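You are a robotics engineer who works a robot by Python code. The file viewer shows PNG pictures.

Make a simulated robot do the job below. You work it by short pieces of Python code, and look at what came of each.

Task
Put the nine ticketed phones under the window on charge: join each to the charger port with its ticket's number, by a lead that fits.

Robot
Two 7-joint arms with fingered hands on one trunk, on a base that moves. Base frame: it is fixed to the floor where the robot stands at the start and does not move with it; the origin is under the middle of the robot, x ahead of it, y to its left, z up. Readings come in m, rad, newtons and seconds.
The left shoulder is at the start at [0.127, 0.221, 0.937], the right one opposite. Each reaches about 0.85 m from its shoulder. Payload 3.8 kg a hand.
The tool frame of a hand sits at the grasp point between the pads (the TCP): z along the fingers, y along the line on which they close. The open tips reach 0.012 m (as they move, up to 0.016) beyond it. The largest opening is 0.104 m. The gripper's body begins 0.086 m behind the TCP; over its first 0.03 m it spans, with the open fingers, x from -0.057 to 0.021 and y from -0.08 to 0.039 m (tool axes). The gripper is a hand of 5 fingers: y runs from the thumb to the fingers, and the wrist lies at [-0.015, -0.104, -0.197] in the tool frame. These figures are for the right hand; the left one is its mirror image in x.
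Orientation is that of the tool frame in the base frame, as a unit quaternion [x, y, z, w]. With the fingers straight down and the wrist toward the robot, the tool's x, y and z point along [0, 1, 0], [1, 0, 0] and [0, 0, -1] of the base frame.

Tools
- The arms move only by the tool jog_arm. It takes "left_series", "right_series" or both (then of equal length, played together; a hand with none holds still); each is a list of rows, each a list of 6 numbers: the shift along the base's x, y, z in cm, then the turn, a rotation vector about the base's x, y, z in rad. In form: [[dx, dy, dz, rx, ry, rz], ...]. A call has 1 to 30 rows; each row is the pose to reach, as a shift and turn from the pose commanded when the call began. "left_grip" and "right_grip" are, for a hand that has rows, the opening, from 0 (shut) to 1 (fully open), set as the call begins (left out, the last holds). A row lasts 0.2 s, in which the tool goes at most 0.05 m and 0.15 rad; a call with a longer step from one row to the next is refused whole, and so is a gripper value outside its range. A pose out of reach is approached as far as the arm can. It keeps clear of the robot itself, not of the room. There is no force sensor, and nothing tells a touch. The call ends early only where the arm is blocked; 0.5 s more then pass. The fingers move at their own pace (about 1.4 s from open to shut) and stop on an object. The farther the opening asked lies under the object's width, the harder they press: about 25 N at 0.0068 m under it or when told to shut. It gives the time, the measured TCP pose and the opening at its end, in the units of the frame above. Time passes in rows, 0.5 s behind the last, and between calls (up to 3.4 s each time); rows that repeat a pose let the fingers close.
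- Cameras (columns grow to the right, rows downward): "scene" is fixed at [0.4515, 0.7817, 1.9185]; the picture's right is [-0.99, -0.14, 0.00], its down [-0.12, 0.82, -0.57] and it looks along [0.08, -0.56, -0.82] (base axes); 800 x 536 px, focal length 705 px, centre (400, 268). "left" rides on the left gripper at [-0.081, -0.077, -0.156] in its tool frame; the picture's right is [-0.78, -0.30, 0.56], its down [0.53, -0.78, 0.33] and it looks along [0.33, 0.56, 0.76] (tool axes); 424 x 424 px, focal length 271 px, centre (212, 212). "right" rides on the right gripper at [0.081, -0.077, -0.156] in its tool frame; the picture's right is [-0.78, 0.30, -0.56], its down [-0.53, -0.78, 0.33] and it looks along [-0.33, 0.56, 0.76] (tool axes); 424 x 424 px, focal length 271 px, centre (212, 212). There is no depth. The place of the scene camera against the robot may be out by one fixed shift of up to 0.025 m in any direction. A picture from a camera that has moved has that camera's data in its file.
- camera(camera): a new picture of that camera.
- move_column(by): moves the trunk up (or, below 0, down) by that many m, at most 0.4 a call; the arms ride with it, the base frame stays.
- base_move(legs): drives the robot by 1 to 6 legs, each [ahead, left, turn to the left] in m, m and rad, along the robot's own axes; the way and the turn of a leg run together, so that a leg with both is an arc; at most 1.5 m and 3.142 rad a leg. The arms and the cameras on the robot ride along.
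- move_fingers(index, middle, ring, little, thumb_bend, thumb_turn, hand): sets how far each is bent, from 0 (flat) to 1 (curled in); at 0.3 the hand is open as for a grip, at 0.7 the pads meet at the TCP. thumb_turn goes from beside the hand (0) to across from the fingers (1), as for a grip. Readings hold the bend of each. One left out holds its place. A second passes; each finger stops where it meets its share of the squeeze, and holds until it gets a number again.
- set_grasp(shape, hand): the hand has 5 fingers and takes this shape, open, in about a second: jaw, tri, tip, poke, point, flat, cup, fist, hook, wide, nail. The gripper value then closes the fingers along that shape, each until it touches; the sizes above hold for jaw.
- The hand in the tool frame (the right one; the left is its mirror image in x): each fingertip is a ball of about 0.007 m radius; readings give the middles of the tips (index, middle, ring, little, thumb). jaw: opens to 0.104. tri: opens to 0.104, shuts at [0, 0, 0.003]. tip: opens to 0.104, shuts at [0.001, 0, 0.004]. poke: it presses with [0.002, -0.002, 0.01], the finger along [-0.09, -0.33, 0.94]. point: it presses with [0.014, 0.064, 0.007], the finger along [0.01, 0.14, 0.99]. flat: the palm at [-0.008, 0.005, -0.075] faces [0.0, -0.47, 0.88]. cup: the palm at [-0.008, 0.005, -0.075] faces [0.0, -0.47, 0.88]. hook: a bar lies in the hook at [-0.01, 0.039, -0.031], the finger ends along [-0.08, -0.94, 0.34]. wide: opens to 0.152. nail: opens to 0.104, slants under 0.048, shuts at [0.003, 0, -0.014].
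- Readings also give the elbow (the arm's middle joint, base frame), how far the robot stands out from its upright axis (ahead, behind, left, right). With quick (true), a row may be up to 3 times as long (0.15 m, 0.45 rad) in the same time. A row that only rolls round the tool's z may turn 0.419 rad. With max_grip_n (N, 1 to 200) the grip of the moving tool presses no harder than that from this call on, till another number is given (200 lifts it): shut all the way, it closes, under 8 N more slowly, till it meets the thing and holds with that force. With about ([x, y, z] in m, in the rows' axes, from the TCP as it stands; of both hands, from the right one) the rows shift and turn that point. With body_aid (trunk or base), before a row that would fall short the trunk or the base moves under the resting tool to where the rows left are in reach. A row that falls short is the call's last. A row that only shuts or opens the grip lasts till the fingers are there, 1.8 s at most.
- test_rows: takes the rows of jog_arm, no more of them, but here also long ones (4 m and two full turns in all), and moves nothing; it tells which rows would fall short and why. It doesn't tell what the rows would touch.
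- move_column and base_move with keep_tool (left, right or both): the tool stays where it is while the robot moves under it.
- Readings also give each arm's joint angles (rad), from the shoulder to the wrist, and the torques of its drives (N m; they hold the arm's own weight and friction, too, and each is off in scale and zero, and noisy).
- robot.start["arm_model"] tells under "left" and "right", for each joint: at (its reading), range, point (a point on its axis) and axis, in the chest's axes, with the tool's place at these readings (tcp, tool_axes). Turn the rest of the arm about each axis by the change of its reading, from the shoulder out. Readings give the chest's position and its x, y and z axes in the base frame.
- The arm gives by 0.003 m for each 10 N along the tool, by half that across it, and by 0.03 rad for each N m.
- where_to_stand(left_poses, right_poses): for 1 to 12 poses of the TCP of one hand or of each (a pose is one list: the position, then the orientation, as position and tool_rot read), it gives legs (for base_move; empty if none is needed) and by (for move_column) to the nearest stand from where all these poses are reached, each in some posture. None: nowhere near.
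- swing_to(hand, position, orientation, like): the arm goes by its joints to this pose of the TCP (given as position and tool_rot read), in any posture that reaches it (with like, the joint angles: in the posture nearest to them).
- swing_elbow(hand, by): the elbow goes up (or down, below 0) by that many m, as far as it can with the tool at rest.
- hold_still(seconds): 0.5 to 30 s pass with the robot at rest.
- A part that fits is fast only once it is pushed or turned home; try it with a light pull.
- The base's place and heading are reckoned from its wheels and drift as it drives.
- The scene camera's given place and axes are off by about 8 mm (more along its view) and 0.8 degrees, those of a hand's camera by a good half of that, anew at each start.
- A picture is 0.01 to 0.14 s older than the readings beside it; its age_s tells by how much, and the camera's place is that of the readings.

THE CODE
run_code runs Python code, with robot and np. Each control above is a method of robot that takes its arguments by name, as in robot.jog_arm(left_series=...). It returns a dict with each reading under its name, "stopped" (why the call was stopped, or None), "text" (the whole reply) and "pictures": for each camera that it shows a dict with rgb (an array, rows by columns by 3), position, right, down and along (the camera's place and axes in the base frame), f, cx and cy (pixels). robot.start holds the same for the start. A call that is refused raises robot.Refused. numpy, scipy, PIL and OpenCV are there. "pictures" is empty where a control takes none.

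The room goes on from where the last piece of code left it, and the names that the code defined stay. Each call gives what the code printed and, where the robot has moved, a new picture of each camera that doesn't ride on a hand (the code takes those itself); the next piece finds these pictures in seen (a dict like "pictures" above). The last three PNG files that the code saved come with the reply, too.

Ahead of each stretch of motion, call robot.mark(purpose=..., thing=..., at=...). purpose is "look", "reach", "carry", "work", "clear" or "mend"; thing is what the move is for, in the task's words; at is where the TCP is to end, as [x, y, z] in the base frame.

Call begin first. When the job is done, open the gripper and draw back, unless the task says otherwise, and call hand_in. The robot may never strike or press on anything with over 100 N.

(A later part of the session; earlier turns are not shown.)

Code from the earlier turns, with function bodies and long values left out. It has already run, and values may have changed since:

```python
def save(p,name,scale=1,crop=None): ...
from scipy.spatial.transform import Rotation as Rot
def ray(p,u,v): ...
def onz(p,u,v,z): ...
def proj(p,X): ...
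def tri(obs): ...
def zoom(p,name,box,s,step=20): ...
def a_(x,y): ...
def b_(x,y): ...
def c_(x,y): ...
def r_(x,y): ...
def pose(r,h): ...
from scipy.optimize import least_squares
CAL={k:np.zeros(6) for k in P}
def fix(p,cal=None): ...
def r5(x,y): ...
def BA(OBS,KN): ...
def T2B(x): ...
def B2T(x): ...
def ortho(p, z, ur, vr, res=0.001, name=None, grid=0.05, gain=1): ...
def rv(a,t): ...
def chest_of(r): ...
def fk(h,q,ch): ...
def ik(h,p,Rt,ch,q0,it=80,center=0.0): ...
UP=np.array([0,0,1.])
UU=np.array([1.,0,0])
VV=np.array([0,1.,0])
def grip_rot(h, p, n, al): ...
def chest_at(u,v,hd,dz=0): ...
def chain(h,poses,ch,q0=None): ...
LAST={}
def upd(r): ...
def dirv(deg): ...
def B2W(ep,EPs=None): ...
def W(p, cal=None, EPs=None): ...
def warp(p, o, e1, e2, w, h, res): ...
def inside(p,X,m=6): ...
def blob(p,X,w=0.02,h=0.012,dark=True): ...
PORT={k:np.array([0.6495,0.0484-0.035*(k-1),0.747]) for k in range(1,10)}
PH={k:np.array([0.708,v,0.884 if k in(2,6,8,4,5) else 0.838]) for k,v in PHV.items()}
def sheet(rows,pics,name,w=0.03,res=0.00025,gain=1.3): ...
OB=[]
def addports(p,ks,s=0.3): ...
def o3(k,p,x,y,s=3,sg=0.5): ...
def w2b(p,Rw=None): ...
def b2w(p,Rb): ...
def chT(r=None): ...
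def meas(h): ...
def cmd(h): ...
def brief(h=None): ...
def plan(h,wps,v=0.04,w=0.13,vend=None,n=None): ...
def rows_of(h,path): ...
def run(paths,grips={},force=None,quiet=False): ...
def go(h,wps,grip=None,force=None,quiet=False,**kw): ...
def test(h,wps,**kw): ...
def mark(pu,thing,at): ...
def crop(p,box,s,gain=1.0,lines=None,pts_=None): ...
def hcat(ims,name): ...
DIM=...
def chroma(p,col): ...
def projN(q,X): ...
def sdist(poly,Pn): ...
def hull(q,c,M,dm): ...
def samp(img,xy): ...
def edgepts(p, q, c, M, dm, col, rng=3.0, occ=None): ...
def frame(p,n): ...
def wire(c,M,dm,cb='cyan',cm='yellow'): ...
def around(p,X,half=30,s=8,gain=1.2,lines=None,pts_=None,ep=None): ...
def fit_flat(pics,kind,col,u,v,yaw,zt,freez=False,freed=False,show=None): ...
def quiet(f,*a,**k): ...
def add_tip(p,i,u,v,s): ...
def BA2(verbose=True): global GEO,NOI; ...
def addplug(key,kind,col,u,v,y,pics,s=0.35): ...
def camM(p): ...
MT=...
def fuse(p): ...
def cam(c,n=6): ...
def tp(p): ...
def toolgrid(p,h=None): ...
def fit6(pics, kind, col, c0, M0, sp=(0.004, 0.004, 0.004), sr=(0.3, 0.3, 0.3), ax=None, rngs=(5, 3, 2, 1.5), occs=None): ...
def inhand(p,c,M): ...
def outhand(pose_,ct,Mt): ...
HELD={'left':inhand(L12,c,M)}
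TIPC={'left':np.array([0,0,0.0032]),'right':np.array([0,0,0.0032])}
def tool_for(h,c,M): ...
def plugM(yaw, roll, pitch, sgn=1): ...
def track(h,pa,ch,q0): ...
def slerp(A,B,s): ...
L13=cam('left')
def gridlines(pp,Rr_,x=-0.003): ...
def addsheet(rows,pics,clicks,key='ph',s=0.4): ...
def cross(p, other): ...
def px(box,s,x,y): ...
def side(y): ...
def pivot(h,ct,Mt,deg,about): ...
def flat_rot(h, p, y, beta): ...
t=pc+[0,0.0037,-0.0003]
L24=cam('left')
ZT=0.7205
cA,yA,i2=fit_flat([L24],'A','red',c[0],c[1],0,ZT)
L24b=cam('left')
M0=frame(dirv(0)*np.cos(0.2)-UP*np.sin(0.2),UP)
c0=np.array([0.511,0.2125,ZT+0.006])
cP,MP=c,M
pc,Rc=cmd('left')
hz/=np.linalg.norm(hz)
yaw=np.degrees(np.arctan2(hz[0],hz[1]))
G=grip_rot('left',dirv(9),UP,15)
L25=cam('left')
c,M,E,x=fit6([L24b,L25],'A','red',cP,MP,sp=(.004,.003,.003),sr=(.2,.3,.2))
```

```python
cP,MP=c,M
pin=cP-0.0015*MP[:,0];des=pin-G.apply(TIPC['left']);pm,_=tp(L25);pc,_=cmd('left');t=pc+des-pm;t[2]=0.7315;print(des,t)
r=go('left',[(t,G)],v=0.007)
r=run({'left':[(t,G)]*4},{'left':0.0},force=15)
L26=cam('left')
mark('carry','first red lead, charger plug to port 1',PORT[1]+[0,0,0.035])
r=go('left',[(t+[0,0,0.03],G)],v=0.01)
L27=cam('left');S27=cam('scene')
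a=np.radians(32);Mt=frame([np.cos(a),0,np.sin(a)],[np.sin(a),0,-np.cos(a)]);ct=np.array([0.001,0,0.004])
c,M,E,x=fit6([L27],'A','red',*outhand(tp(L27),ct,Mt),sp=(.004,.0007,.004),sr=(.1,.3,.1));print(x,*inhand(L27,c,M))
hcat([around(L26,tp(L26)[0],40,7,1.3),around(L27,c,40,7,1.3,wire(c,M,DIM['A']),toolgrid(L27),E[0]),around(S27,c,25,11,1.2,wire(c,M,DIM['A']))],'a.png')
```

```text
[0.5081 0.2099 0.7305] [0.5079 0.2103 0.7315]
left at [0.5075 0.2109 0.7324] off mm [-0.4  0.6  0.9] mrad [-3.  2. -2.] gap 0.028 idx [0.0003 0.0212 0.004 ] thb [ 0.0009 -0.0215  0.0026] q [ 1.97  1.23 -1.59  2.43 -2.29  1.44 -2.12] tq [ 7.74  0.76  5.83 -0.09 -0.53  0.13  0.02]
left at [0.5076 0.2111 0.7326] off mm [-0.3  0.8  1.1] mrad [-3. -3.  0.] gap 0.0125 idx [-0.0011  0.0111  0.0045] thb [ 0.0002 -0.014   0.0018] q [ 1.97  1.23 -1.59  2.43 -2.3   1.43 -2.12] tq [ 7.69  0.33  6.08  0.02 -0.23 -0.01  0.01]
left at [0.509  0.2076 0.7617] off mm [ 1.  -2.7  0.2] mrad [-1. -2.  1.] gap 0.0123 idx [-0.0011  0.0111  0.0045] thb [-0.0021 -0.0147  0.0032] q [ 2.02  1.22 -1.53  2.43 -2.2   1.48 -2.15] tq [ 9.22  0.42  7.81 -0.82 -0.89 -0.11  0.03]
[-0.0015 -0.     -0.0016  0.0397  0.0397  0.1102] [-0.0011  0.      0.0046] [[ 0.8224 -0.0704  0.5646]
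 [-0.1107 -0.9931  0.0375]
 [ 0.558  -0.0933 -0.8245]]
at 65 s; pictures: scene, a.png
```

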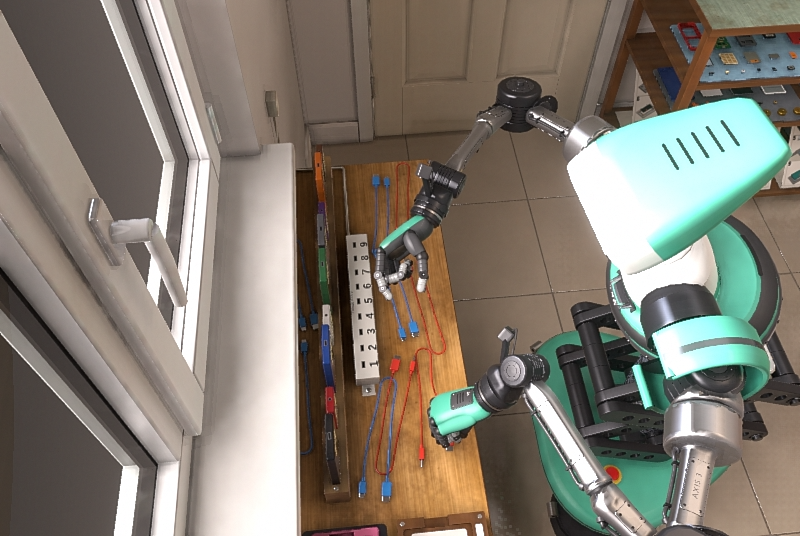

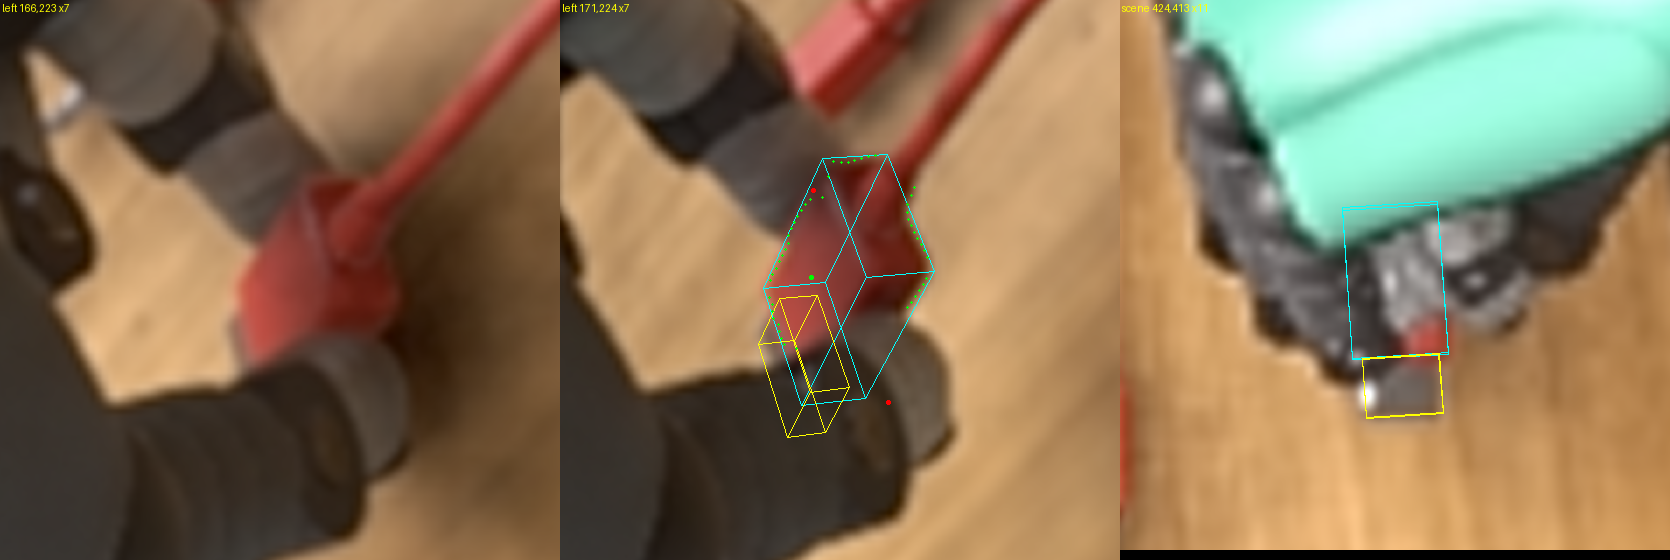

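```python
HELD['left']=inhand(L27,c,M)
BODY=[(0.008,0.022,-0.072,.011),(-0.011,0.02,-0.022,.009),(-0.028,0.017,-0.025,.009),(-0.043,0.01,-0.034,.009),(-0.011,-0.005,-0.027,.008),(-0.027,-0.007,-0.032,.008),(-0.04,-0.008,-0.04,.008),(-0.011,0.025,-0.048,.01),(-0.028,0.022,-0.05,.01),(-0.045,0.015,-0.055,.01)]
BODY+=[(x,y,z,.021) for x in(0,-0.036) for y,z in[(0.014,-0.078),(-0.008,-0.096),(-0.03,-0.115)]]
BODY+=[(0,-0.04,-0.055,.016),(0.005,-0.035,-0.08,.018),(-0.015,-0.055,-0.135,.036),(-0.015,-0.08,-0.165,.04),(-0.015,-0.104,-0.197,.052),(0.084,-0.08,-0.165,.023),(0.045,-0.07,-0.155,.013)]
def spheres(h,shape='tip',gap=0.015):
    g=gap/2+0.007
    if shape=='nail' and gap<0.06: F=[(0.003,g,-0.0145,.007),(0.003,g+0.016,-0.020,.008),(0.005,g+0.028,-0.037,.009),(0.003,-g,-0.0145,.0075),(0.003,-g-0.024,-0.022,.0105)]
    else: F=[(0,g,0.004,.007),(0.002,g+0.011,-0.012,.008),(0.004,g+0.018,-0.033,.009),(0,-g,0.003,.0075),(0,-g-0.008,-0.023,.0105)]
    A=np.array(F+BODY)
    if h=='left': A[:,0]*=-1
    return A
def boxes():
    B={'table':(0.455,0.797,-0.49,0.95,0.68,0.7205),'charger':(0.619,0.665,-0.26,0.077,0.7,0.75),'rack':(0.686,0.726,-0.465,0.288,0.7,0.772),'wall':(0.80,1,-2,2,0,2),'sill':(0.745,0.9,-0.308,2,0.95,0.985),'other':(0.465,0.77,0.328,0.9,0.7,0.745)}
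    for k,X in PH.items():
        w=0.036 if k in(2,6,8,4,5) else 0.023;B['ph%d'%k]=(X[0]-0.007,X[0]+0.007,X[1]-w,X[1]+w,0.7,X[2])
    return list(B),np.array(list(B.values()))
BN,BX=boxes()
def world_sph(h,p,Rw,shape='tip',gap=0.015,pts=None):
    A=spheres(h,shape,gap) if isinstance(shape,str) else shape;C=p+Rw.apply(A[:,:3]);r=A[:,3]
    if pts is not None:
        ex=[(pts[5]+(pts[3]-pts[5])*s,0.042) for s in(.2,.4,.6,.8)]+[(pts[3],0.065),((pts[3]+pts[1])/2,0.06)]
        C=np.r_[C,[e[0] for e in ex]];r=np.r_[r,[e[1] for e in ex]]
    return C,r
def envclear(C,r,skip=0):
    d=np.linalg.norm(np.maximum(np.maximum(BX[None,:,0::2]-C[:,None],C[:,None]-BX[None,:,1::2]),0),axis=2)-r[:,None];d[:skip]=9
    i,j=np.unravel_index(d.argmin(),d.shape);return round(float(d[i,j]),4),int(i),BN[j]
def pairclear(A,B): return round(float((np.linalg.norm(A[0][:,None]-B[0][None],axis=2)-A[1][:,None]-B[1][None]).min()),4)
def los(o,X,SP):
    d=X-o;l=np.linalg.norm(d);d=d/l;t=np.clip((SP[0]-o)@d,0.035,l);return float((np.linalg.norm(SP[0]-o-t[:,None]*d,axis=1)-SP[1]).min())
def shp(h): return LAST[h+'_shape'],LAST[h+'_finger_gap']
def check(paths,sh={}):
    ch=chT();n=max(len(p) for p in paths.values());out={};SPH={}
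    for h in('left','right'):
        pa=paths.get(h,[cmd(h)]);pa=pa+[pa[-1]]*(n-len(pa));q=np.array(LAST[h+'_joint angles']);res=[];SPH[h]=[]
        for p,Rw in pa:
            q,e,m,pts=ik(h,p,Rw,ch,q,14,0.3);sp=world_sph(h,p,Rw,*sh.get(h,shp(h)),pts);SPH[h].append(sp);res.append((e,m,abs(q[5]),envclear(*sp,5),envclear(sp[0][:5],sp[1][:5])))
        if h in paths: print(h,'n',n,'err %.4f margin %.2f |j6| %.2f'%(max(r[0] for r in res),min(r[1] for r in res),min(r[2] for r in res)),'body',min((r[3],i) for i,r in enumerate(res)),'fingers',min((r[4],i) for i,r in enumerate(res)),'q',np.round(q,2))
    print('between',min((pairclear(a,b),i) for i,(a,b) in enumerate(zip(SPH['left'],SPH['right']))))
def observer(h,X,other,N=4000,want=None,dist=(0.16,0.26),seed=0,near=None,shape=None,wrot=0.25):
    # other: spheres of the working arm; want: wished direction from X to the camera
    rng=np.random.default_rng(seed);ch=chT();p0,R0=near or cmd(h);mp,mR=MT[h];cands=[];shape=shape or shp(h)
    for i in range(N):
        Rw=Rot.from_rotvec(rng.normal(0,0.55,3))*R0;u,v=rng.uniform(35,389,2);D=rng.uniform(*dist)
        d=(Rw*mR).apply([(u-212)/271,(v-212)/271,1]);d/=np.linalg.norm(d)
        if want is not None and -d@want<0.8: continue
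        o=X-d*D;p=o-Rw.apply(mp);sp=world_sph(h,p,Rw,*shape)
        if los(o,X,sp)<0.015 or los(o,X,other)<0.002: continue
        if min(envclear(*sp)[0],pairclear(sp,other)-0.01)<0.03: continue
        cands.append((np.linalg.norm(p-p0)+wrot*(Rw*R0.inv()).magnitude()+1.5*D+(1.5*(1+d@want) if want is not None else 0),p,Rw,o,(u,v)))
    out=[]
    for cst,p,Rw,o,uv in sorted(cands,key=lambda t:t[0])[:25]:
        q,e,m,pts=ik(h,p,Rw,ch,LAST[h+'_joint angles'],40,0.3);sp=world_sph(h,p,Rw,*shape,pts)
        if e<1e-3 and m>0.15 and abs(q[5])>0.3 and envclear(*sp)[0]>0.025 and pairclear(sp,other)>0.04:
            out.append((p,Rw));print('cost %.2f'%cst,'tcp',p,'turn %.0f'%np.degrees((Rw*R0.inv()).magnitude()),'cam',o,'px',np.round(uv),'q',np.round(q,2))
            if len(out)>=3: break
    return out
def armsph(h,p,Rw,shape=None):
    q,e,m,pts=ik(h,p,Rw,chT(),LAST[h+'_joint angles'],60,0.3);return world_sph(h,p,Rw,*(shape or shp(h)),pts)
def unit(x): x=np.array(x,float);return x/np.linalg.norm(x)
def insert_pose(h,X,kind,hover,M=None):
    dm=DIM[kind];M=frame(-UP,-UU) if M is None else M
    return tool_for(h,X+UP*hover-M[:,0]*(dm['L']/2+dm['ml']),M)
pI,RI=insert_pose('left',PORT[1],'A',0.012)
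p0,R0=cmd('left');pa=plan('left',[((0.56,0.14,0.81),slerp(R0,RI,0.45)),(pI+[0,0,0.015],RI),(pI,RI)],v=0.035,w=0.11,vend=0.01)
q=track('left',pa,chT(),LAST['left_joint angles']);print(q)
spL=world_sph('left',pI,RI,'tip',0.012,fk('left',q[0],chT())[2])
ob=observer('right',PORT[1]+[0,0,0.003],spL,N=30000,want=unit([-0.15,-0.9,0.42]))
```

```text
(array([ 2.3927,  0.0138, -2.1584,  1.6677, -2.0229,  1.8443,  0.3318]), np.float64(0.0), np.float64(0.06), np.float64(1.49), array([0.4049, 0.2007, 1.038 ]))
at 65 s; pictures: none, as the robot has not moved
```

```python
def observer(h,X,other,want,N=6000,dist=(0.15,0.28),seed=0,near=None,shape=None,wrot=0.2,spread=0.25,top=3):
    rng=np.random.default_rng(seed);ch=chT();p0,R0=near or cmd(h);mp,mR=MT[h];cands=[];shape=shape or shp(h);A=spheres(h,*shape)
    own=(A[:,:3],A[:,3]);cnt=np.zeros(4,int)
    for i in range(N):
        w=unit(want+rng.normal(0,spread,3));D=rng.uniform(*dist);o=X+w*D;u,v=rng.uniform(30,394,2)
        dt=mR.apply(unit([(u-212)/271,(v-212)/271,1]))
        if los(mp,mp+dt*D,own)<0.012: cnt[0]+=1;continue
        if los(o,X,other)<0.002: cnt[1]+=1;continue
        a=R0.apply(dt);ax=np.cross(a,-w);Rw=Rot.from_rotvec(-w*rng.normal(0,0.9))*Rot.from_rotvec(unit(ax)*np.arctan2(np.linalg.norm(ax),-a@w))*R0
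        p=o-Rw.apply(mp);sp=world_sph(h,p,Rw,A)
        if envclear(*sp)[0]<0.03: cnt[2]+=1;continue
        if pairclear(sp,other)<0.035: cnt[3]+=1;continue
        cands.append((np.linalg.norm(p-p0)+wrot*(Rw*R0.inv()).magnitude()+1.5*D+2*(1-w@want),p,Rw,o,(u,v)))
    out=[]
    for cst,p,Rw,o,uv in sorted(cands,key=lambda t:t[0])[:60]:
        q,e,m,pts=ik(h,p,Rw,ch,LAST[h+'_joint angles'],40,0.3);sp=world_sph(h,p,Rw,A,0,pts)
        if e<1e-3 and m>0.12 and q[5]>0.25 and envclear(*sp)[0]>0.025 and pairclear(sp,other)>0.035:
            out.append((p,Rw));print('cost %.2f'%cst,'tcp',p,'z',np.round(Rw.apply([0,0,1]),2),'turn %.0f'%np.degrees((Rw*R0.inv()).magnitude()),'cam',o,'px',np.round(uv),'q',np.round(q,2))
            if len(out)>=top: break
    if not out: print('none',cnt,len(cands))
    return out
ob=observer('right',PORT[1]+[0,0,0.003],spL,unit([-0.15,-0.9,0.42]),N=30000)
```

```text
none [10316  1335 17667   682] 0
at 65 s; pictures: none, as the robot has not moved
```

```python
def observer(h,X,other,want,N=6000,dist=(0.17,0.36),seed=0,near=None,shape=None,wrot=0.2,spread=0.25,top=3,wd=2.5,q0=None):
    rng=np.random.default_rng(seed);ch=chT();p0,R0=near or cmd(h);mp,mR=MT[h];cands=[];shape=shape or shp(h);A=spheres(h,*shape)
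    own=(A[:,:3],A[:,3]);cnt=np.zeros(4,int)
    for i in range(N):
        w=unit(want+rng.normal(0,spread,3));D=rng.uniform(*dist);o=X+w*D;u,v=rng.uniform(30,394,2)
        dt=mR.apply(unit([(u-212)/271,(v-212)/271,1]))
        if los(mp,mp+dt*D,own)<0.012: cnt[0]+=1;continue
        if los(o,X,other)<0.002 or o[0]>0.69: cnt[1]+=1;continue
        a=R0.apply(dt);ax=np.cross(a,-w);Rw=Rot.from_rotvec(-w*rng.uniform(-np.pi,np.pi))*Rot.from_rotvec(unit(ax)*np.arctan2(np.linalg.norm(ax),-a@w))*R0
        p=o-Rw.apply(mp);sp=world_sph(h,p,Rw,A)
        if envclear(*sp)[0]<0.025: cnt[2]+=1;continue
        if pairclear(sp,other)<0.03: cnt[3]+=1;continue
        cands.append((np.linalg.norm(p-p0)+wrot*(Rw*R0.inv()).magnitude()+wd*D+2*(1-w@want),p,Rw,o,(u,v),D))
    out=[]
    for cst,p,Rw,o,uv,D in sorted(cands,key=lambda t:t[0])[:120]:
        q,e,m,pts=ik(h,p,Rw,ch,LAST[h+'_joint angles'] if q0 is None else q0,40,0.3);sp=world_sph(h,p,Rw,A,0,pts)
        if e<1e-3 and m>0.12 and q[5]>0.25 and envclear(*sp)[0]>0.02 and pairclear(sp,other)>0.03:
            out.append((p,Rw));print('cost %.2f D %.2f'%(cst,D),'tcp',p,'z',np.round(Rw.apply([0,0,1]),2),'y',np.round(Rw.apply([0,1,0]),2),'turn %.0f'%np.degrees((Rw*R0.inv()).magnitude()),'cam',o,'px',np.round(uv),'q',np.round(q,2))
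            if len(out)>=top: break
    print(cnt,len(cands))
    return out
ob=observer('right',PORT[1]+[0,0,0.003],spL,unit([-0.15,-0.9,0.42]),N=40000,top=6)
```

```text
cost 1.06 D 0.34 tcp [ 0.6079 -0.0787  0.8272] z [-0.22  0.96 -0.18] y [ 0.84  0.09 -0.53] turn 16 cam [ 0.618 -0.214  0.964] px [179. 226.] q [ 1.49  1.04 -1.05  1.79 -1.12  0.8  -1.98]
cost 1.12 D 0.36 tcp [ 0.6041 -0.1063  0.8232] z [-0.19  0.96 -0.22] y [ 0.81  0.03 -0.59] turn 19 cam [ 0.6177 -0.2351  0.9658] px [154. 226.] q [ 1.52  1.11 -1.06  1.8  -1.13  0.85 -1.91]
cost 1.14 D 0.34 tcp [ 0.6072 -0.0681  0.8414] z [0.14 0.99 0.02] y [ 0.43 -0.05 -0.9 ] turn 51 cam [ 0.6237 -0.2309  0.9432] px [192. 224.] q [ 1.53  1.1  -1.08  1.96 -1.34  0.76 -1.  ]
cost 1.17 D 0.34 tcp [ 0.5877 -0.0959  0.8087] z [ 0.14  0.93 -0.35] y [ 0.54 -0.36 -0.76] turn 41 cam [ 0.5913 -0.2067  0.9662] px [119. 261.] q [ 1.63  1.15 -1.15  2.08 -1.67  0.97 -0.93]
cost 1.20 D 0.36 tcp [ 0.5733 -0.1177  0.8336] z [-0.4   0.89 -0.23] y [ 0.66  0.11 -0.74] turn 33 cam [ 0.6368 -0.2283  0.978 ] px [138. 168.] q [ 1.63  1.05 -1.09  1.69 -1.01  1.2  -1.93]
cost 1.20 D 0.36 tcp [ 0.5795 -0.0944  0.8266] z [0.22 0.97 0.14] y [ 0.32  0.07 -0.94] turn 61 cam [ 0.5955 -0.2714  0.901 ] px [171. 214.] q [ 1.4   1.25 -1.05  2.06 -1.13  0.63 -1.05]
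[13976  4566 17600  3665] 193
at 65 s; pictures: none, as the robot has not moved
```

```python
ob2=observer('right',PORT[1]+[0,0,0.003],spL,unit([-0.1,-0.9,0.45]),N=60000,top=4,spread=0.1,seed=1,dist=(0.28,0.4))
pO,RO=ob2[0]
pb=plan('right',[(pO,RO)])
check({'left':pa,'right':pb})
```

```text
cost 1.07 D 0.36 tcp [ 0.6015 -0.0904  0.8361] z [-0.16  0.98 -0.08] y [ 0.87  0.1  -0.49] turn 15 cam [ 0.5986 -0.2405  0.957 ] px [193. 230.] q [ 1.37  1.11 -0.97  1.86 -1.02  0.67 -2.06]
cost 1.08 D 0.35 tcp [ 0.5993 -0.0978  0.8201] z [-0.1   0.95 -0.28] y [ 0.98  0.04 -0.21] turn 7 cam [ 0.5555 -0.2265  0.9566] px [167. 244.] q [ 1.33  1.17 -0.97  1.95 -1.19  0.52 -2.23]
cost 1.10 D 0.34 tcp [ 0.607  -0.078   0.8194] z [ 0.19  0.98 -0.01] y [ 0.62 -0.13 -0.77] turn 39 cam [ 0.5907 -0.2332  0.9325] px [184. 252.] q [ 1.45  1.17 -1.11  2.06 -1.61  0.56 -0.99]
cost 1.11 D 0.37 tcp [ 0.5863 -0.1046  0.8358] z [-0.28  0.95 -0.17] y [ 0.93  0.22 -0.31] turn 14 cam [ 0.5793 -0.2499  0.9621] px [193. 217.] q [ 1.24  1.09 -0.8   1.82 -0.94  0.79 -2.4 ]
[20988   518 26897  9728] 1869
left n 21 err 0.0000 margin 0.06 |j6| 1.49 body ((0.0212, 7, 'charger'), 20) fingers ((0.0235, 3, 'charger'), 20) q [ 2.39  0.01 -2.16  1.67 -2.02  1.84  0.33]
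right n 21 err 0.0000 margin 0.39 |j6| 0.56 body ((0.034, 18, 'charger'), 3) fingers ((0.0405, 2, 'ph8'), 3) q [ 1.27  1.08 -0.85  1.86 -1.1   0.71 -2.02]
between (0.0397, 20)
at 65 s; pictures: none, as the robot has not moved
```

```python
pO,RO=ob2[2];pb=plan('right',[(pO,RO)]);check({'left':pa,'right':pb})
mark('carry','first red lead, charger plug to port 1',pI)
r=run({'left':pa,'right':pb})
L28=cam('left');R28=cam('right');S28=cam('scene')
c0,M0=outhand(tp(L28),*HELD['left'])
def portwire(X,w=0.0127,h=0.0052,col='lime'):
    C=[X+VV*a*w/2+UU*b*h/2 for a,b in[(1,1),(1,-1),(-1,-1),(-1,1)]];return [(C[i],C[(i+1)%4],col) for i in range(4)]
pw=sum([portwire(PORT[k]) for k in PORT],[])
hcat([around(L28,c0,70,5,1.3,wire(c0,M0,DIM['A'])+pw),around(R28,c0,35,10,1.3,wire(c0,M0,DIM['A'])+pw)],'a.png')
```

```text
left n 21 err 0.0000 margin 0.06 |j6| 1.49 body ((0.0212, 7, 'charger'), 20) fingers ((0.0235, 3, 'charger'), 20) q [ 2.39  0.01 -2.16  1.67 -2.02  1.84  0.33]
right n 21 err 0.0000 margin 0.36 |j6| 0.55 body ((0.0358, 13, 'charger'), 6) fingers ((0.0273, 2, 'charger'), 6) q [ 1.45  1.17 -1.1   2.06 -1.61  0.56 -0.99]
between (0.0399, 20)
left at [0.643  0.0459 0.7843] off mm [ 0.5 -1.4  0.1] mrad [-2. -3. -1.] gap 0.011 idx [-0.0011  0.0111  0.0045] thb [ 0.0009 -0.0141  0.0034] q [ 2.24  0.1  -2.01  1.66 -2.21  1.98  0.24] tq [14.01  1.35  7.05 -2.8  -0.77  0.71  0.02]
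right at [ 0.6055 -0.0795  0.8185] off mm [-1.5 -1.5 -0.9] mrad [-4.  2.  1.] gap 0.0434 idx [0.     0.029  0.0042] thb [ 0.0001 -0.0298  0.0036] q [ 1.46  1.17 -1.11  2.06 -1.61  0.56 -0.98] tq [ 9.56  1.47  7.97  2.52  0.14 -0.9  -0.05]
at 70 s; pictures: scene, a.png
```

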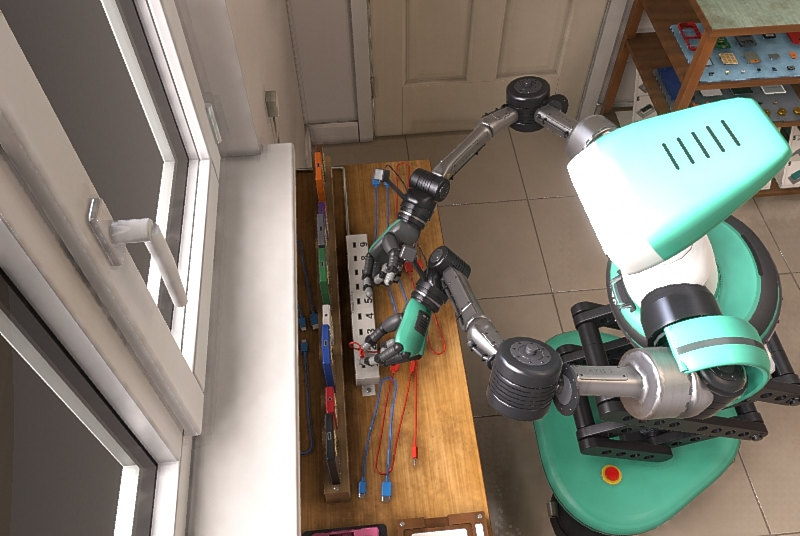

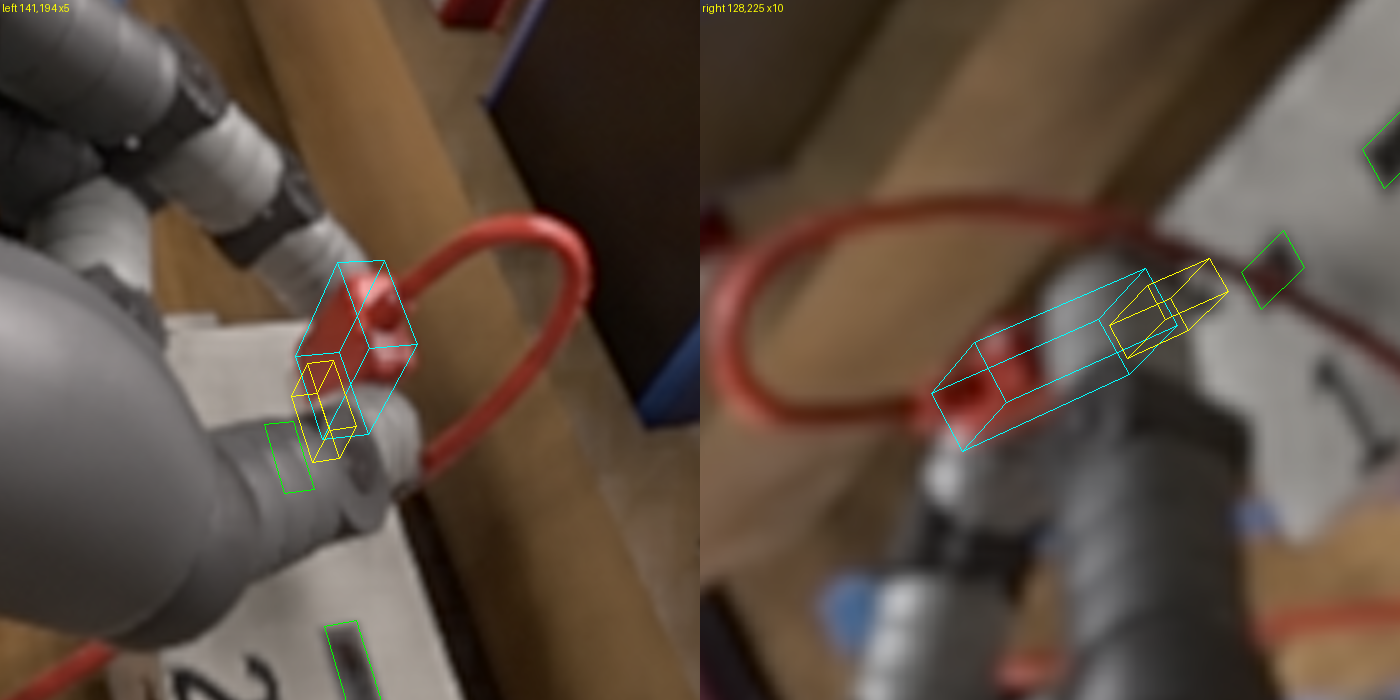

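```python
c,M,E,x=fit6([L28,S28],'A','red',c0,M0,sp=(.004,.001,.004),sr=(.1,.3,.1));print(x,*inhand(L28,c,M));print(c,M,'tip',c+M[:,0]*0.0205-PORT[1])
hcat([around(L28,c,28,11,1.3,wire(c,M,DIM['A'])+pw,toolgrid(L28),E[0]),around(S28,c,22,14,1.2,wire(c,M,DIM['A'])+pw,None,E[1])],'a.png')
hcat([crop(L28,(0,0,424,424),2,1.2),crop(R28,(0,0,424,424),2,1.3)],'b.png')
```

```text
[ 0.0014  0.0001 -0.0004 -0.014  -0.0444 -0.11  ] [-0.0002 -0.0003  0.0057] [[ 0.8498  0.014   0.527 ]
 [ 0.0004 -0.9997  0.0259]
 [ 0.5272 -0.0218 -0.8495]]
[0.6478 0.0455 0.781 ] [[-0.0442  0.0115 -0.999 ]
 [ 0.1063 -0.9942 -0.0161]
 [-0.9934 -0.1069  0.0427]] tip [-0.      0.0001  0.0107]
at 70 s; pictures: a.png, b.png
```

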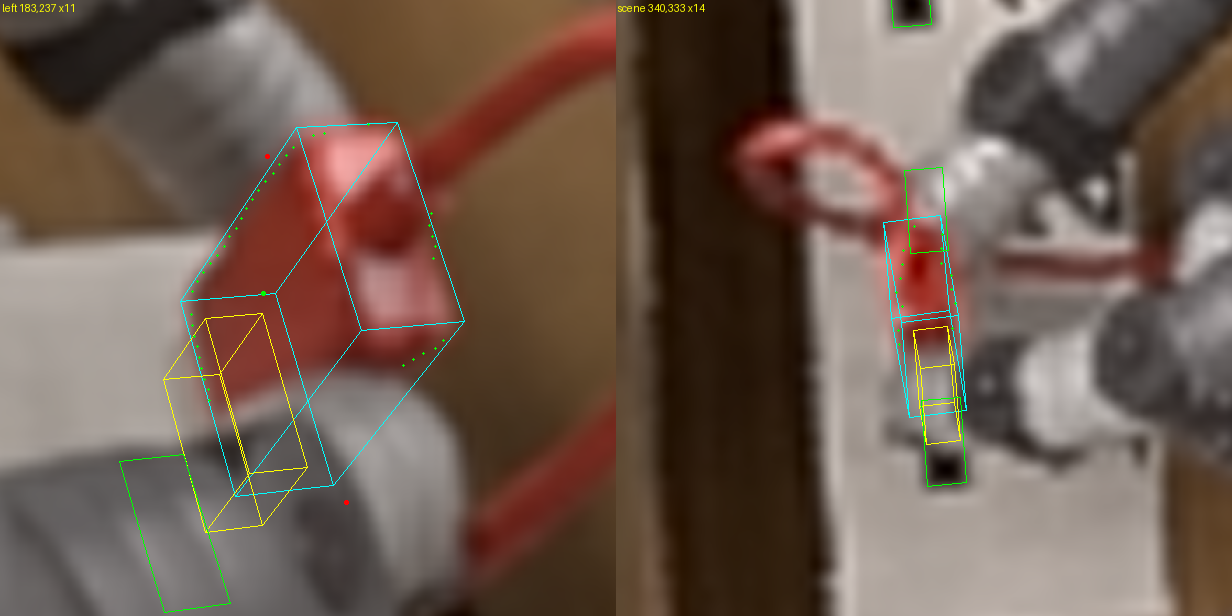

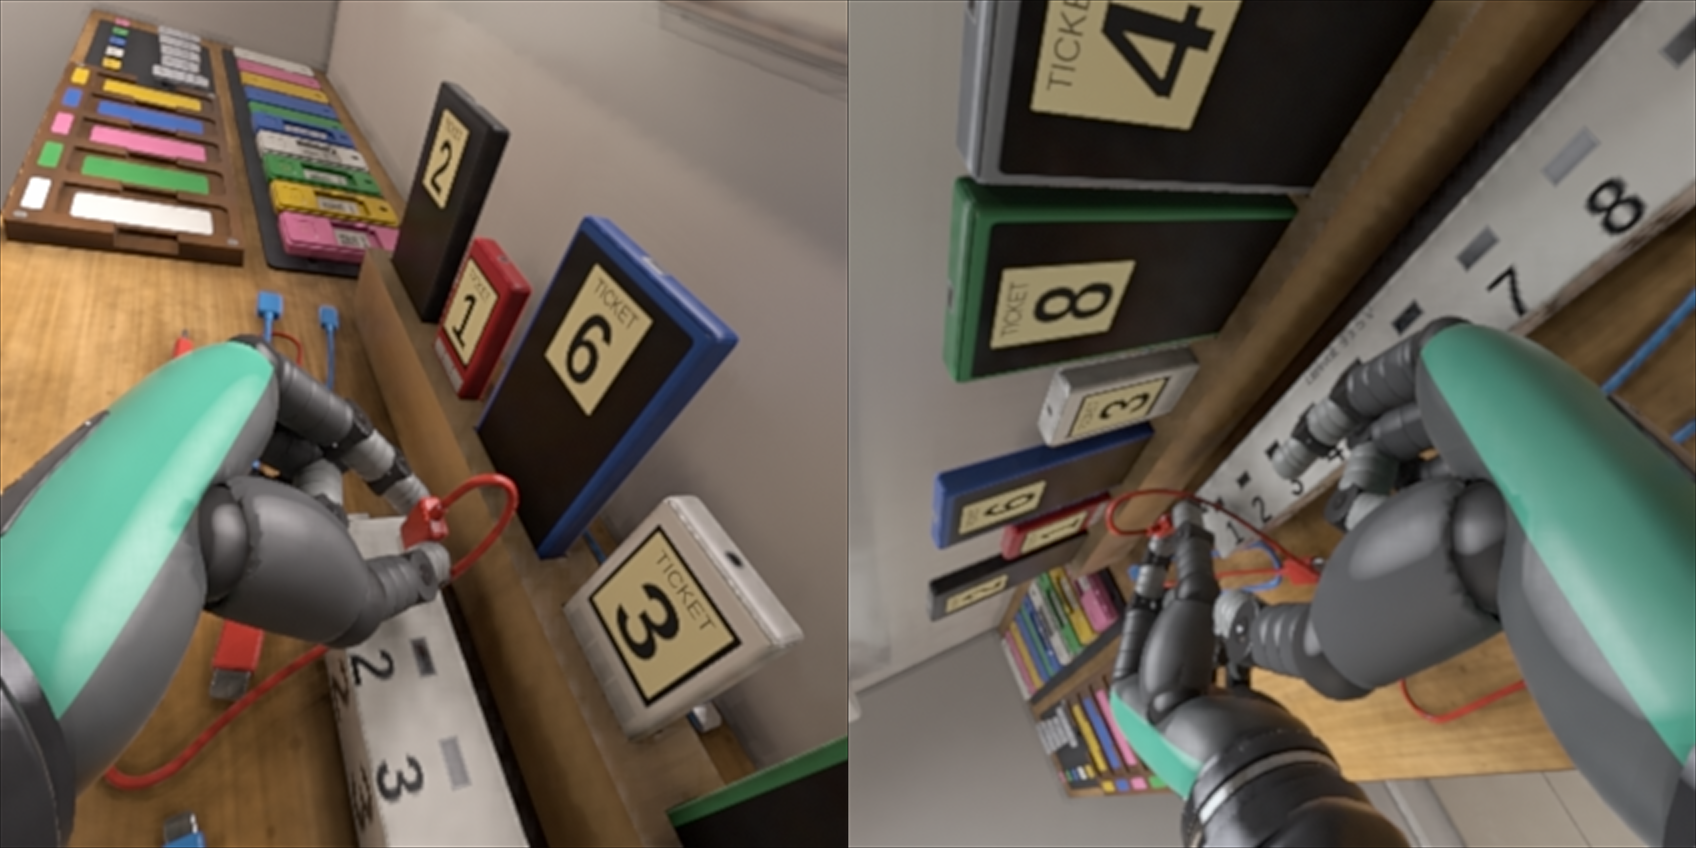

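```python
addports(L28,[2,3]);addports(R28,[2,3,6,7,8])
sheet(list(PORT.items()),[L28,R28],'a.png');sheet(list(PH.items()),[L28,R28],'b.png')
```

```text
at 70 s; pictures: a.png, b.png
```

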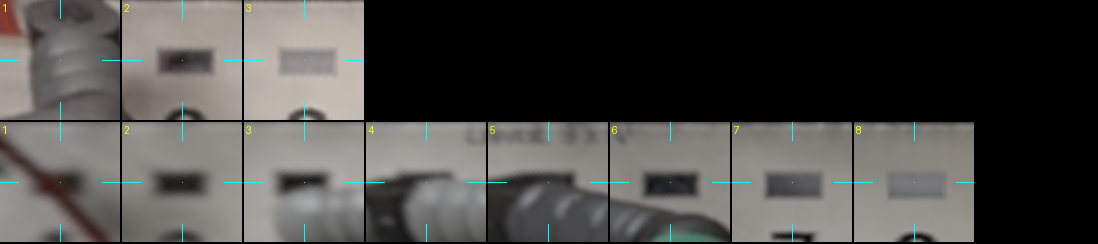

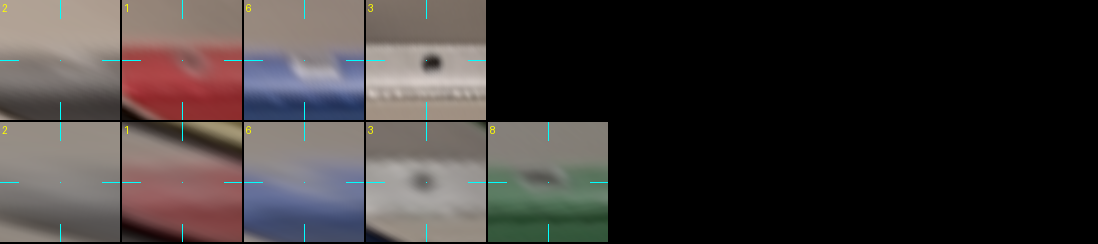

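```python
OB[:]=[o for o in OB if not(o[1] is L28 or o[1] is R28)]
addsheet(list(PORT.items()),[L28,R28],[(186,61),(307,61),(181,184),(670,184),(794,185),(916,185)],'port',0.3)
addsheet(list(PH.items()),[L28,R28],[(432,63),(316,65),(423,182),(542,178)],'ph',0.5)
s=BA2()
def W(p,cal=None,EPs=None):
    if cal is None and 'adj' in p: cal={p['cam']:CAL[p['cam']]+p['adj']}
    q=fix(p,cal);M,t=B2W(p['ep'],EPs);q['position']=M@q['position']+t
    for k in('right','down','along'): q[k]=M@q[k]
    return q
def tp(p):
    M,t=B2W(p['ep']);pp,Rw=M@p['pose'][0]+t,Rot.from_matrix(M)*p['pose'][1]
    if 'adj' in p:
        a,b=W(p,CAL),W(p);dR=camM(b)*camM(a).inv();pp,Rw=b['position']+dR.apply(pp-a['position']),dR*Rw
    return pp,Rw
def reg(p,obs,sp=0.0007,sr=0.0015):
    # obs: (X, (u,v)); corrects this one picture's pose
    def f(x):
        q=W(p,{p['cam']:CAL[p['cam']]+(x-1)});return np.r_[((projN(q,np.array([o[0] for o in obs]))-np.array([o[1] for o in obs]))/0.3).ravel(),(x[:3]-1)/sp,(x[3:]-1)/sr]
    s=least_squares(f,np.ones(6),diff_step=1e-6,loss='soft_l1');p['adj']=s.x-1;print('reg',p['cam'],np.round(p['adj']*1e3,1),'res px',np.round(s.fun[:-6]*0.3,1))
def regports(p,ks,**k):
    p.pop('adj',None);reg(p,[(PORT[i],blob(p,PORT[i],0.022,0.012)[1]) for i in ks],**k)
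regports(L28,[2,3]);regports(S28,[3,4,5,6,7,8],sp=0.001,sr=0.0001)
ct,Mt=inhand(L28,c,M);a=np.radians(32);Mt=frame([np.cos(a),0,np.sin(a)],[np.sin(a),0,-np.cos(a)])
for pics in([L28],[L28,S28]):
    c,M,E,x=fit6(pics,'A','red',*outhand(tp(L28),np.array([0,-0.001,0.005]),Mt),sp=(.004,.0007,.004),sr=(.04,.3,.04));print(x,*inhand(L28,c,M));print('axis',M[:,0],'n',M[:,2],'tip',c+M[:,0]*0.0205-PORT[1],'centre',c-PORT[1])
pw=sum([portwire(PORT[k],0.014,0.0062) for k in PORT],[])
hcat([around(L28,c,28,11,1.3,wire(c,M,DIM['A'])+pw,toolgrid(L28),E[0]),around(S28,c,22,14,1.2,wire(c,M,DIM['A'])+pw,None,E[1])],'a.png')
```

```text
rms 0.42219745364198596
{'scene': array([-0.0091,  0.005 , -0.0074,  0.0141, -0.0024,  0.0043]), 'left': array([ 0.0052, -0.002 , -0.0079, -0.0033,  0.0008,  0.0031]), 'right': array([-0.0004,  0.001 ,  0.0038, -0.0005, -0.0019, -0.0017])}
sd [0.0005 0.0005 0.0006 0.002  0.0019 0.0018 0.0007 0.0007 0.0009 0.0021 0.0023 0.0021]
{0: array([0., 0., 0.]), 1: array([0.0009, 0.0021, 0.0016])} GEO [ 0.6467  0.0476  0.75    0.0001 -0.035 ] [0.0012 0.001  0.0007 0.0001 0.0001]
big [(('tip', 4), 'left', [-0.1, -0.8]), (('tip', 0), 'left', [0.3, 1.0]), (('tip', 4), 'left', [-0.1, -1.0]), (('tip', 0), 'left', [1.3, 0.5]), (('tip', 0), 'left', [1.1, 0.5]), (('tip', 0), 'left', [0.4, 0.3]), (('tip', 0), 'right', [-0.6, -0.3]), (('tip', 4), 'right', [-0.4, 0.4]), (('tip', 0), 'left', [-2.7, 0.2]), (('tip', 4), 'left', [-1.3, 2.2]), (('tip', 0), 'right', [0.7, 0.8]), (('tip', 4), 'right', [1.0, 1.3])]
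pose noise rms [0.0003 0.0002 0.0003 0.0005 0.0005 0.0006]
reg left [ 0.  -0.3  0.2  0.4  0.1  0.1] res px [ 0.1 -0.  -0.1 -0. ]
reg scene [-0. -0. -0.  0. -0. -0.] res px [-0.  -0.   0.  -0.   0.   0.1  0.  -0.1 -0.   0.  -0.  -0. ]
[-0.001  -0.0002 -0.      0.0262  0.0023 -0.0061] [-0.0009 -0.0008  0.0045] [[ 0.8467  0.0191  0.5317]
 [ 0.0061 -0.9996  0.0263]
 [ 0.532  -0.019  -0.8466]]
axis [-0.0387  0.1125 -0.9929] n [-0.9992 -0.016   0.0372] tip [-0.0002  0.0001  0.0119] centre [ 0.0006 -0.0022  0.0323]
[-0.0006 -0.0004 -0.0003  0.0014  0.0099 -0.0034] [-0.0007 -0.0006  0.0049] [[ 0.8428  0.0036  0.5383]
 [ 0.0034 -1.      0.0014]
 [ 0.5383  0.0006 -0.8428]]
axis [-0.0312  0.1102 -0.9934] n [-0.9988 -0.0399  0.0269] tip [0.0002 0.0002 0.0116] centre [ 0.0008 -0.002   0.0319]
at 70 s; pictures: a.png
```

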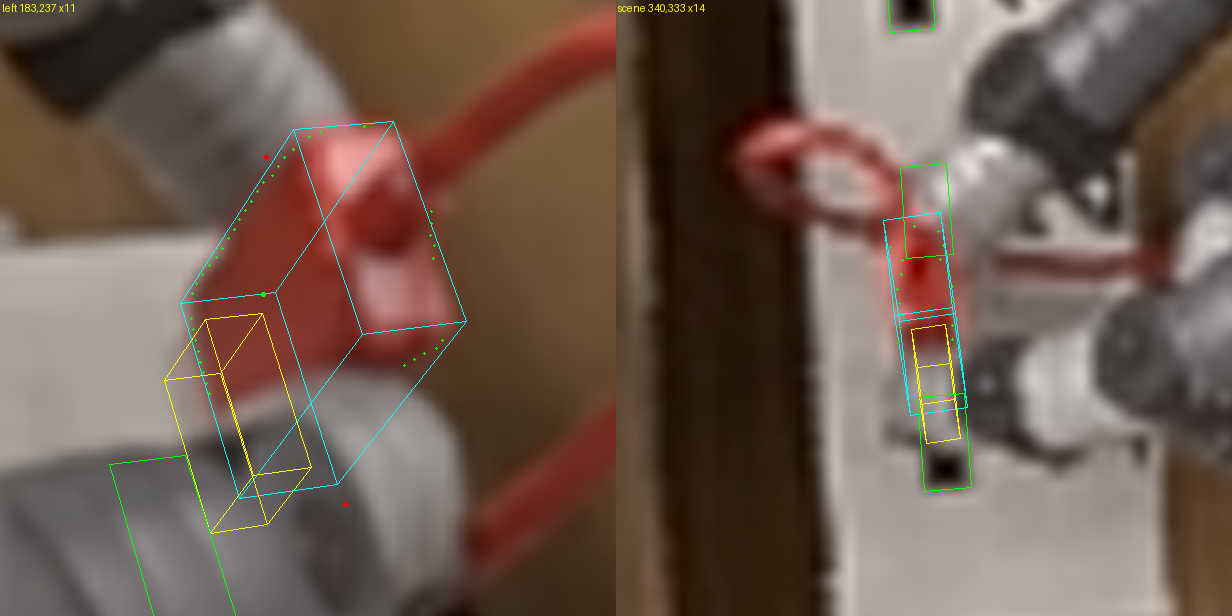

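```python
def correct(h,c,M,kind,X,hover,Md=None):
    dm=DIM[kind];l=dm['L']/2+dm['ml'];Md=frame(-UP,-UU) if Md is None else Md;tip=c+M[:,0]*l
    dR=Rot.from_matrix(Md@M.T);pc,Rc=cmd(h);return X+UP*hover+dR.apply(pc-tip),dR*Rc
HELD['left']=inhand(L28,c,M)
pn,Rn=correct('left',c,M,'A',PORT[1],0.003)
test('left',[(pn,Rn),(pn-[0,0,0.014],Rn)],v=0.006,w=0.05)
mark('work','first red lead, charger plug into port 1',pn-[0,0,0.012])
r=go('left',[(pn,Rn)],v=0.005,w=0.05)
def look_port(h,k,kind,col,ks,sks=None,sr=(.04,.2,.04),show=True):
    p=cam(h);S_=cam('scene');regports(p,ks);pics=[p]
    if sks: quiet(regports,S_,sks,sp=0.001,sr=0.0001);pics.append(S_)
    c,M,E,x=fit6(pics,kind,col,*outhand(tp(p),*HELD[h]),sp=(.003,.0005,.003),sr=sr);ct,Mt=inhand(p,c,M);dm=DIM[kind]
    print('in hand',ct,'alpha %.1f'%np.degrees(np.arcsin(Mt[2,0])),'axis',M[:,0],'n',M[:,2],'tip mm',np.round(1e3*(c+M[:,0]*(dm['L']/2+dm['ml'])-PORT[k]),1))
    if show: hcat([around(p,c,30,9,1.3,wire(c,M,dm)+pw,None,E[0]),around(S_,c,20,13,1.2,wire(c,M,dm)+pw)],'a.png')
    return c,M,p,S_
c,M,L29,S29=look_port('left',1,'A','red',[2,3],[3,4,5,6,7,8])
```

```text
every row is in reach
left fingertips at the last pose, as now bent (base frame): [[0.613, 0.208, 0.76], [0.561, 0.18, 0.785], [0.547, 0.175, 0.775], [0.536, 0.171, 0.769], [0.618, 0.182, 0.76]]
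left at [0.642  0.0494 0.7769] off mm [ 0.3 -0.5  1.5] mrad [-2.  7.  0.] gap 0.011 idx [-0.0011  0.0111  0.0045] thb [ 0.0009 -0.0141  0.0034] q [ 2.23  0.17 -1.99  1.74 -2.25  1.91  0.32] tq [14.72  1.01  7.58 -2.41 -0.85  0.73 -0.11]
reg left [-0.4  0.3  0.4 -0.1 -0.2  0.3] res px [ 0.2  1.  -0.3 -0.3]
in hand [-0.001  -0.0009  0.0043] alpha 31.4 axis [-0.0275  0.0234 -0.9993] n [-0.9995  0.014   0.0278] tip mm [-0.3  0.7  3.5]
at 75 s; pictures: scene, a.png
```

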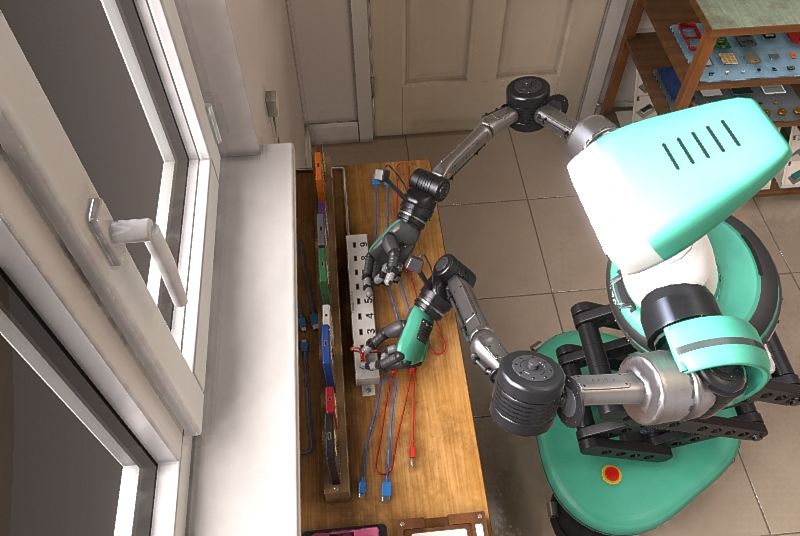

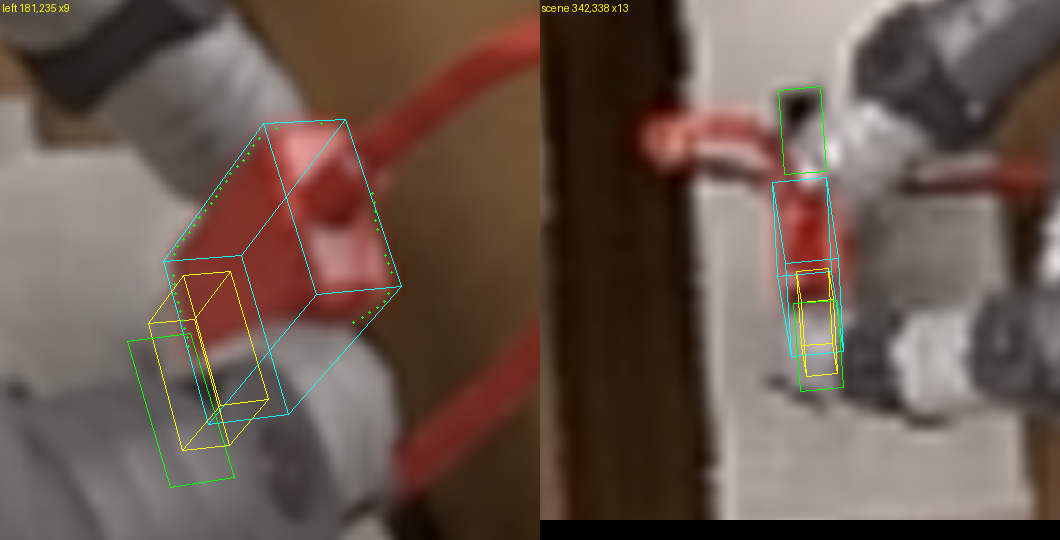

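```python
pn,Rn=correct('left',c,M,'A',PORT[1],0.001,frame(unit(M[:,0]-UP),-UU))
r=go('left',[(pn,Rn),(pn-[0,0,0.006],Rn)],v=0.003,w=0.05)
c,M,L30,S30=look_port('left',1,'A','red',[2,3],[3,4,5,6,7,8])
```

```text
left at [0.6421 0.0493 0.7712] off mm [ 0.5 -0.   4.4] mrad [ 1. -2. -3.] gap 0.0115 idx [-0.0009  0.0107  0.0041] thb [ 0.0009 -0.0141  0.0034] q [ 2.21  0.17 -2.    1.74 -2.27  1.91  0.35] tq [11.29  0.3   5.67 -1.66  0.43 -0.26 -0.36]
reg left [-1.   0.2  0.4 -0.  -0.5  0.3] res px [ 0.1  0.4 -0.1 -0.3]
in hand [-0.0022 -0.0013  0.0038] alpha 34.0 axis [ 0.0408  0.028  -0.9988] n [-0.9987  0.0302 -0.04  ] tip mm [ 0.2  0.5 -0.3]
at 76 s; pictures: scene, a.png
```

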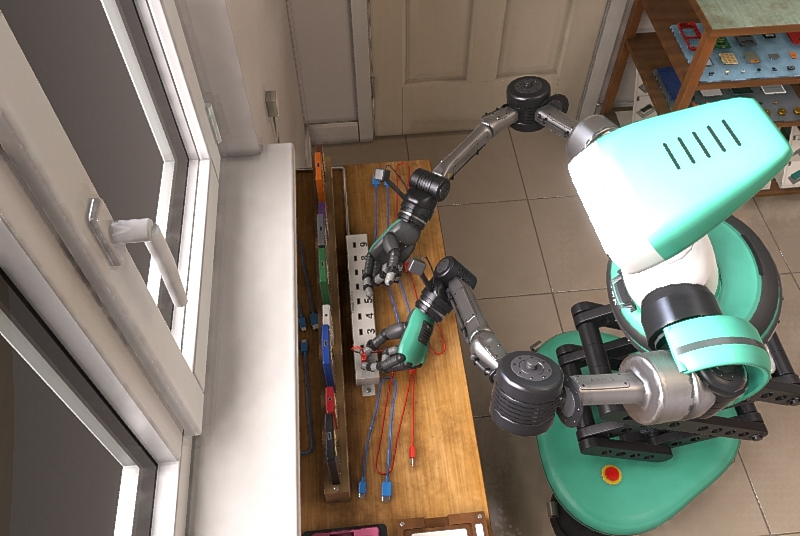

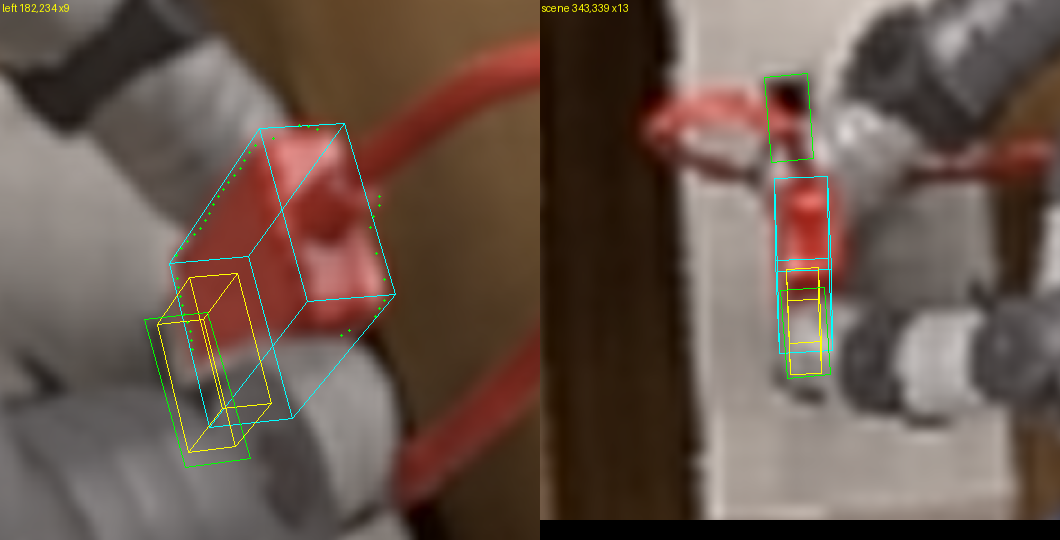

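```python
R30=cam('right',10);L30=cam('left',10);regports(L30,[2,3])
hcat([crop(L13,(212,250,252,295),14,1.4),around(L30,PORT[2],22,14,1.2),around(L13,PORT[3],22,14,1.2)],'a.png')
hcat([around(L30,PORT[1],30,12,1.0),around(R30,PORT[1],30,12,1.6),around(R30,PORT[1],30,6,1.6,wire(c,M,DIM['A'])+pw)],'b.png')
```

```text
reg left [-1.   0.2  0.4 -0.  -0.5  0.3] res px [ 0.1  0.4 -0.1 -0.3]
at 76 s; pictures: a.png, b.png
```

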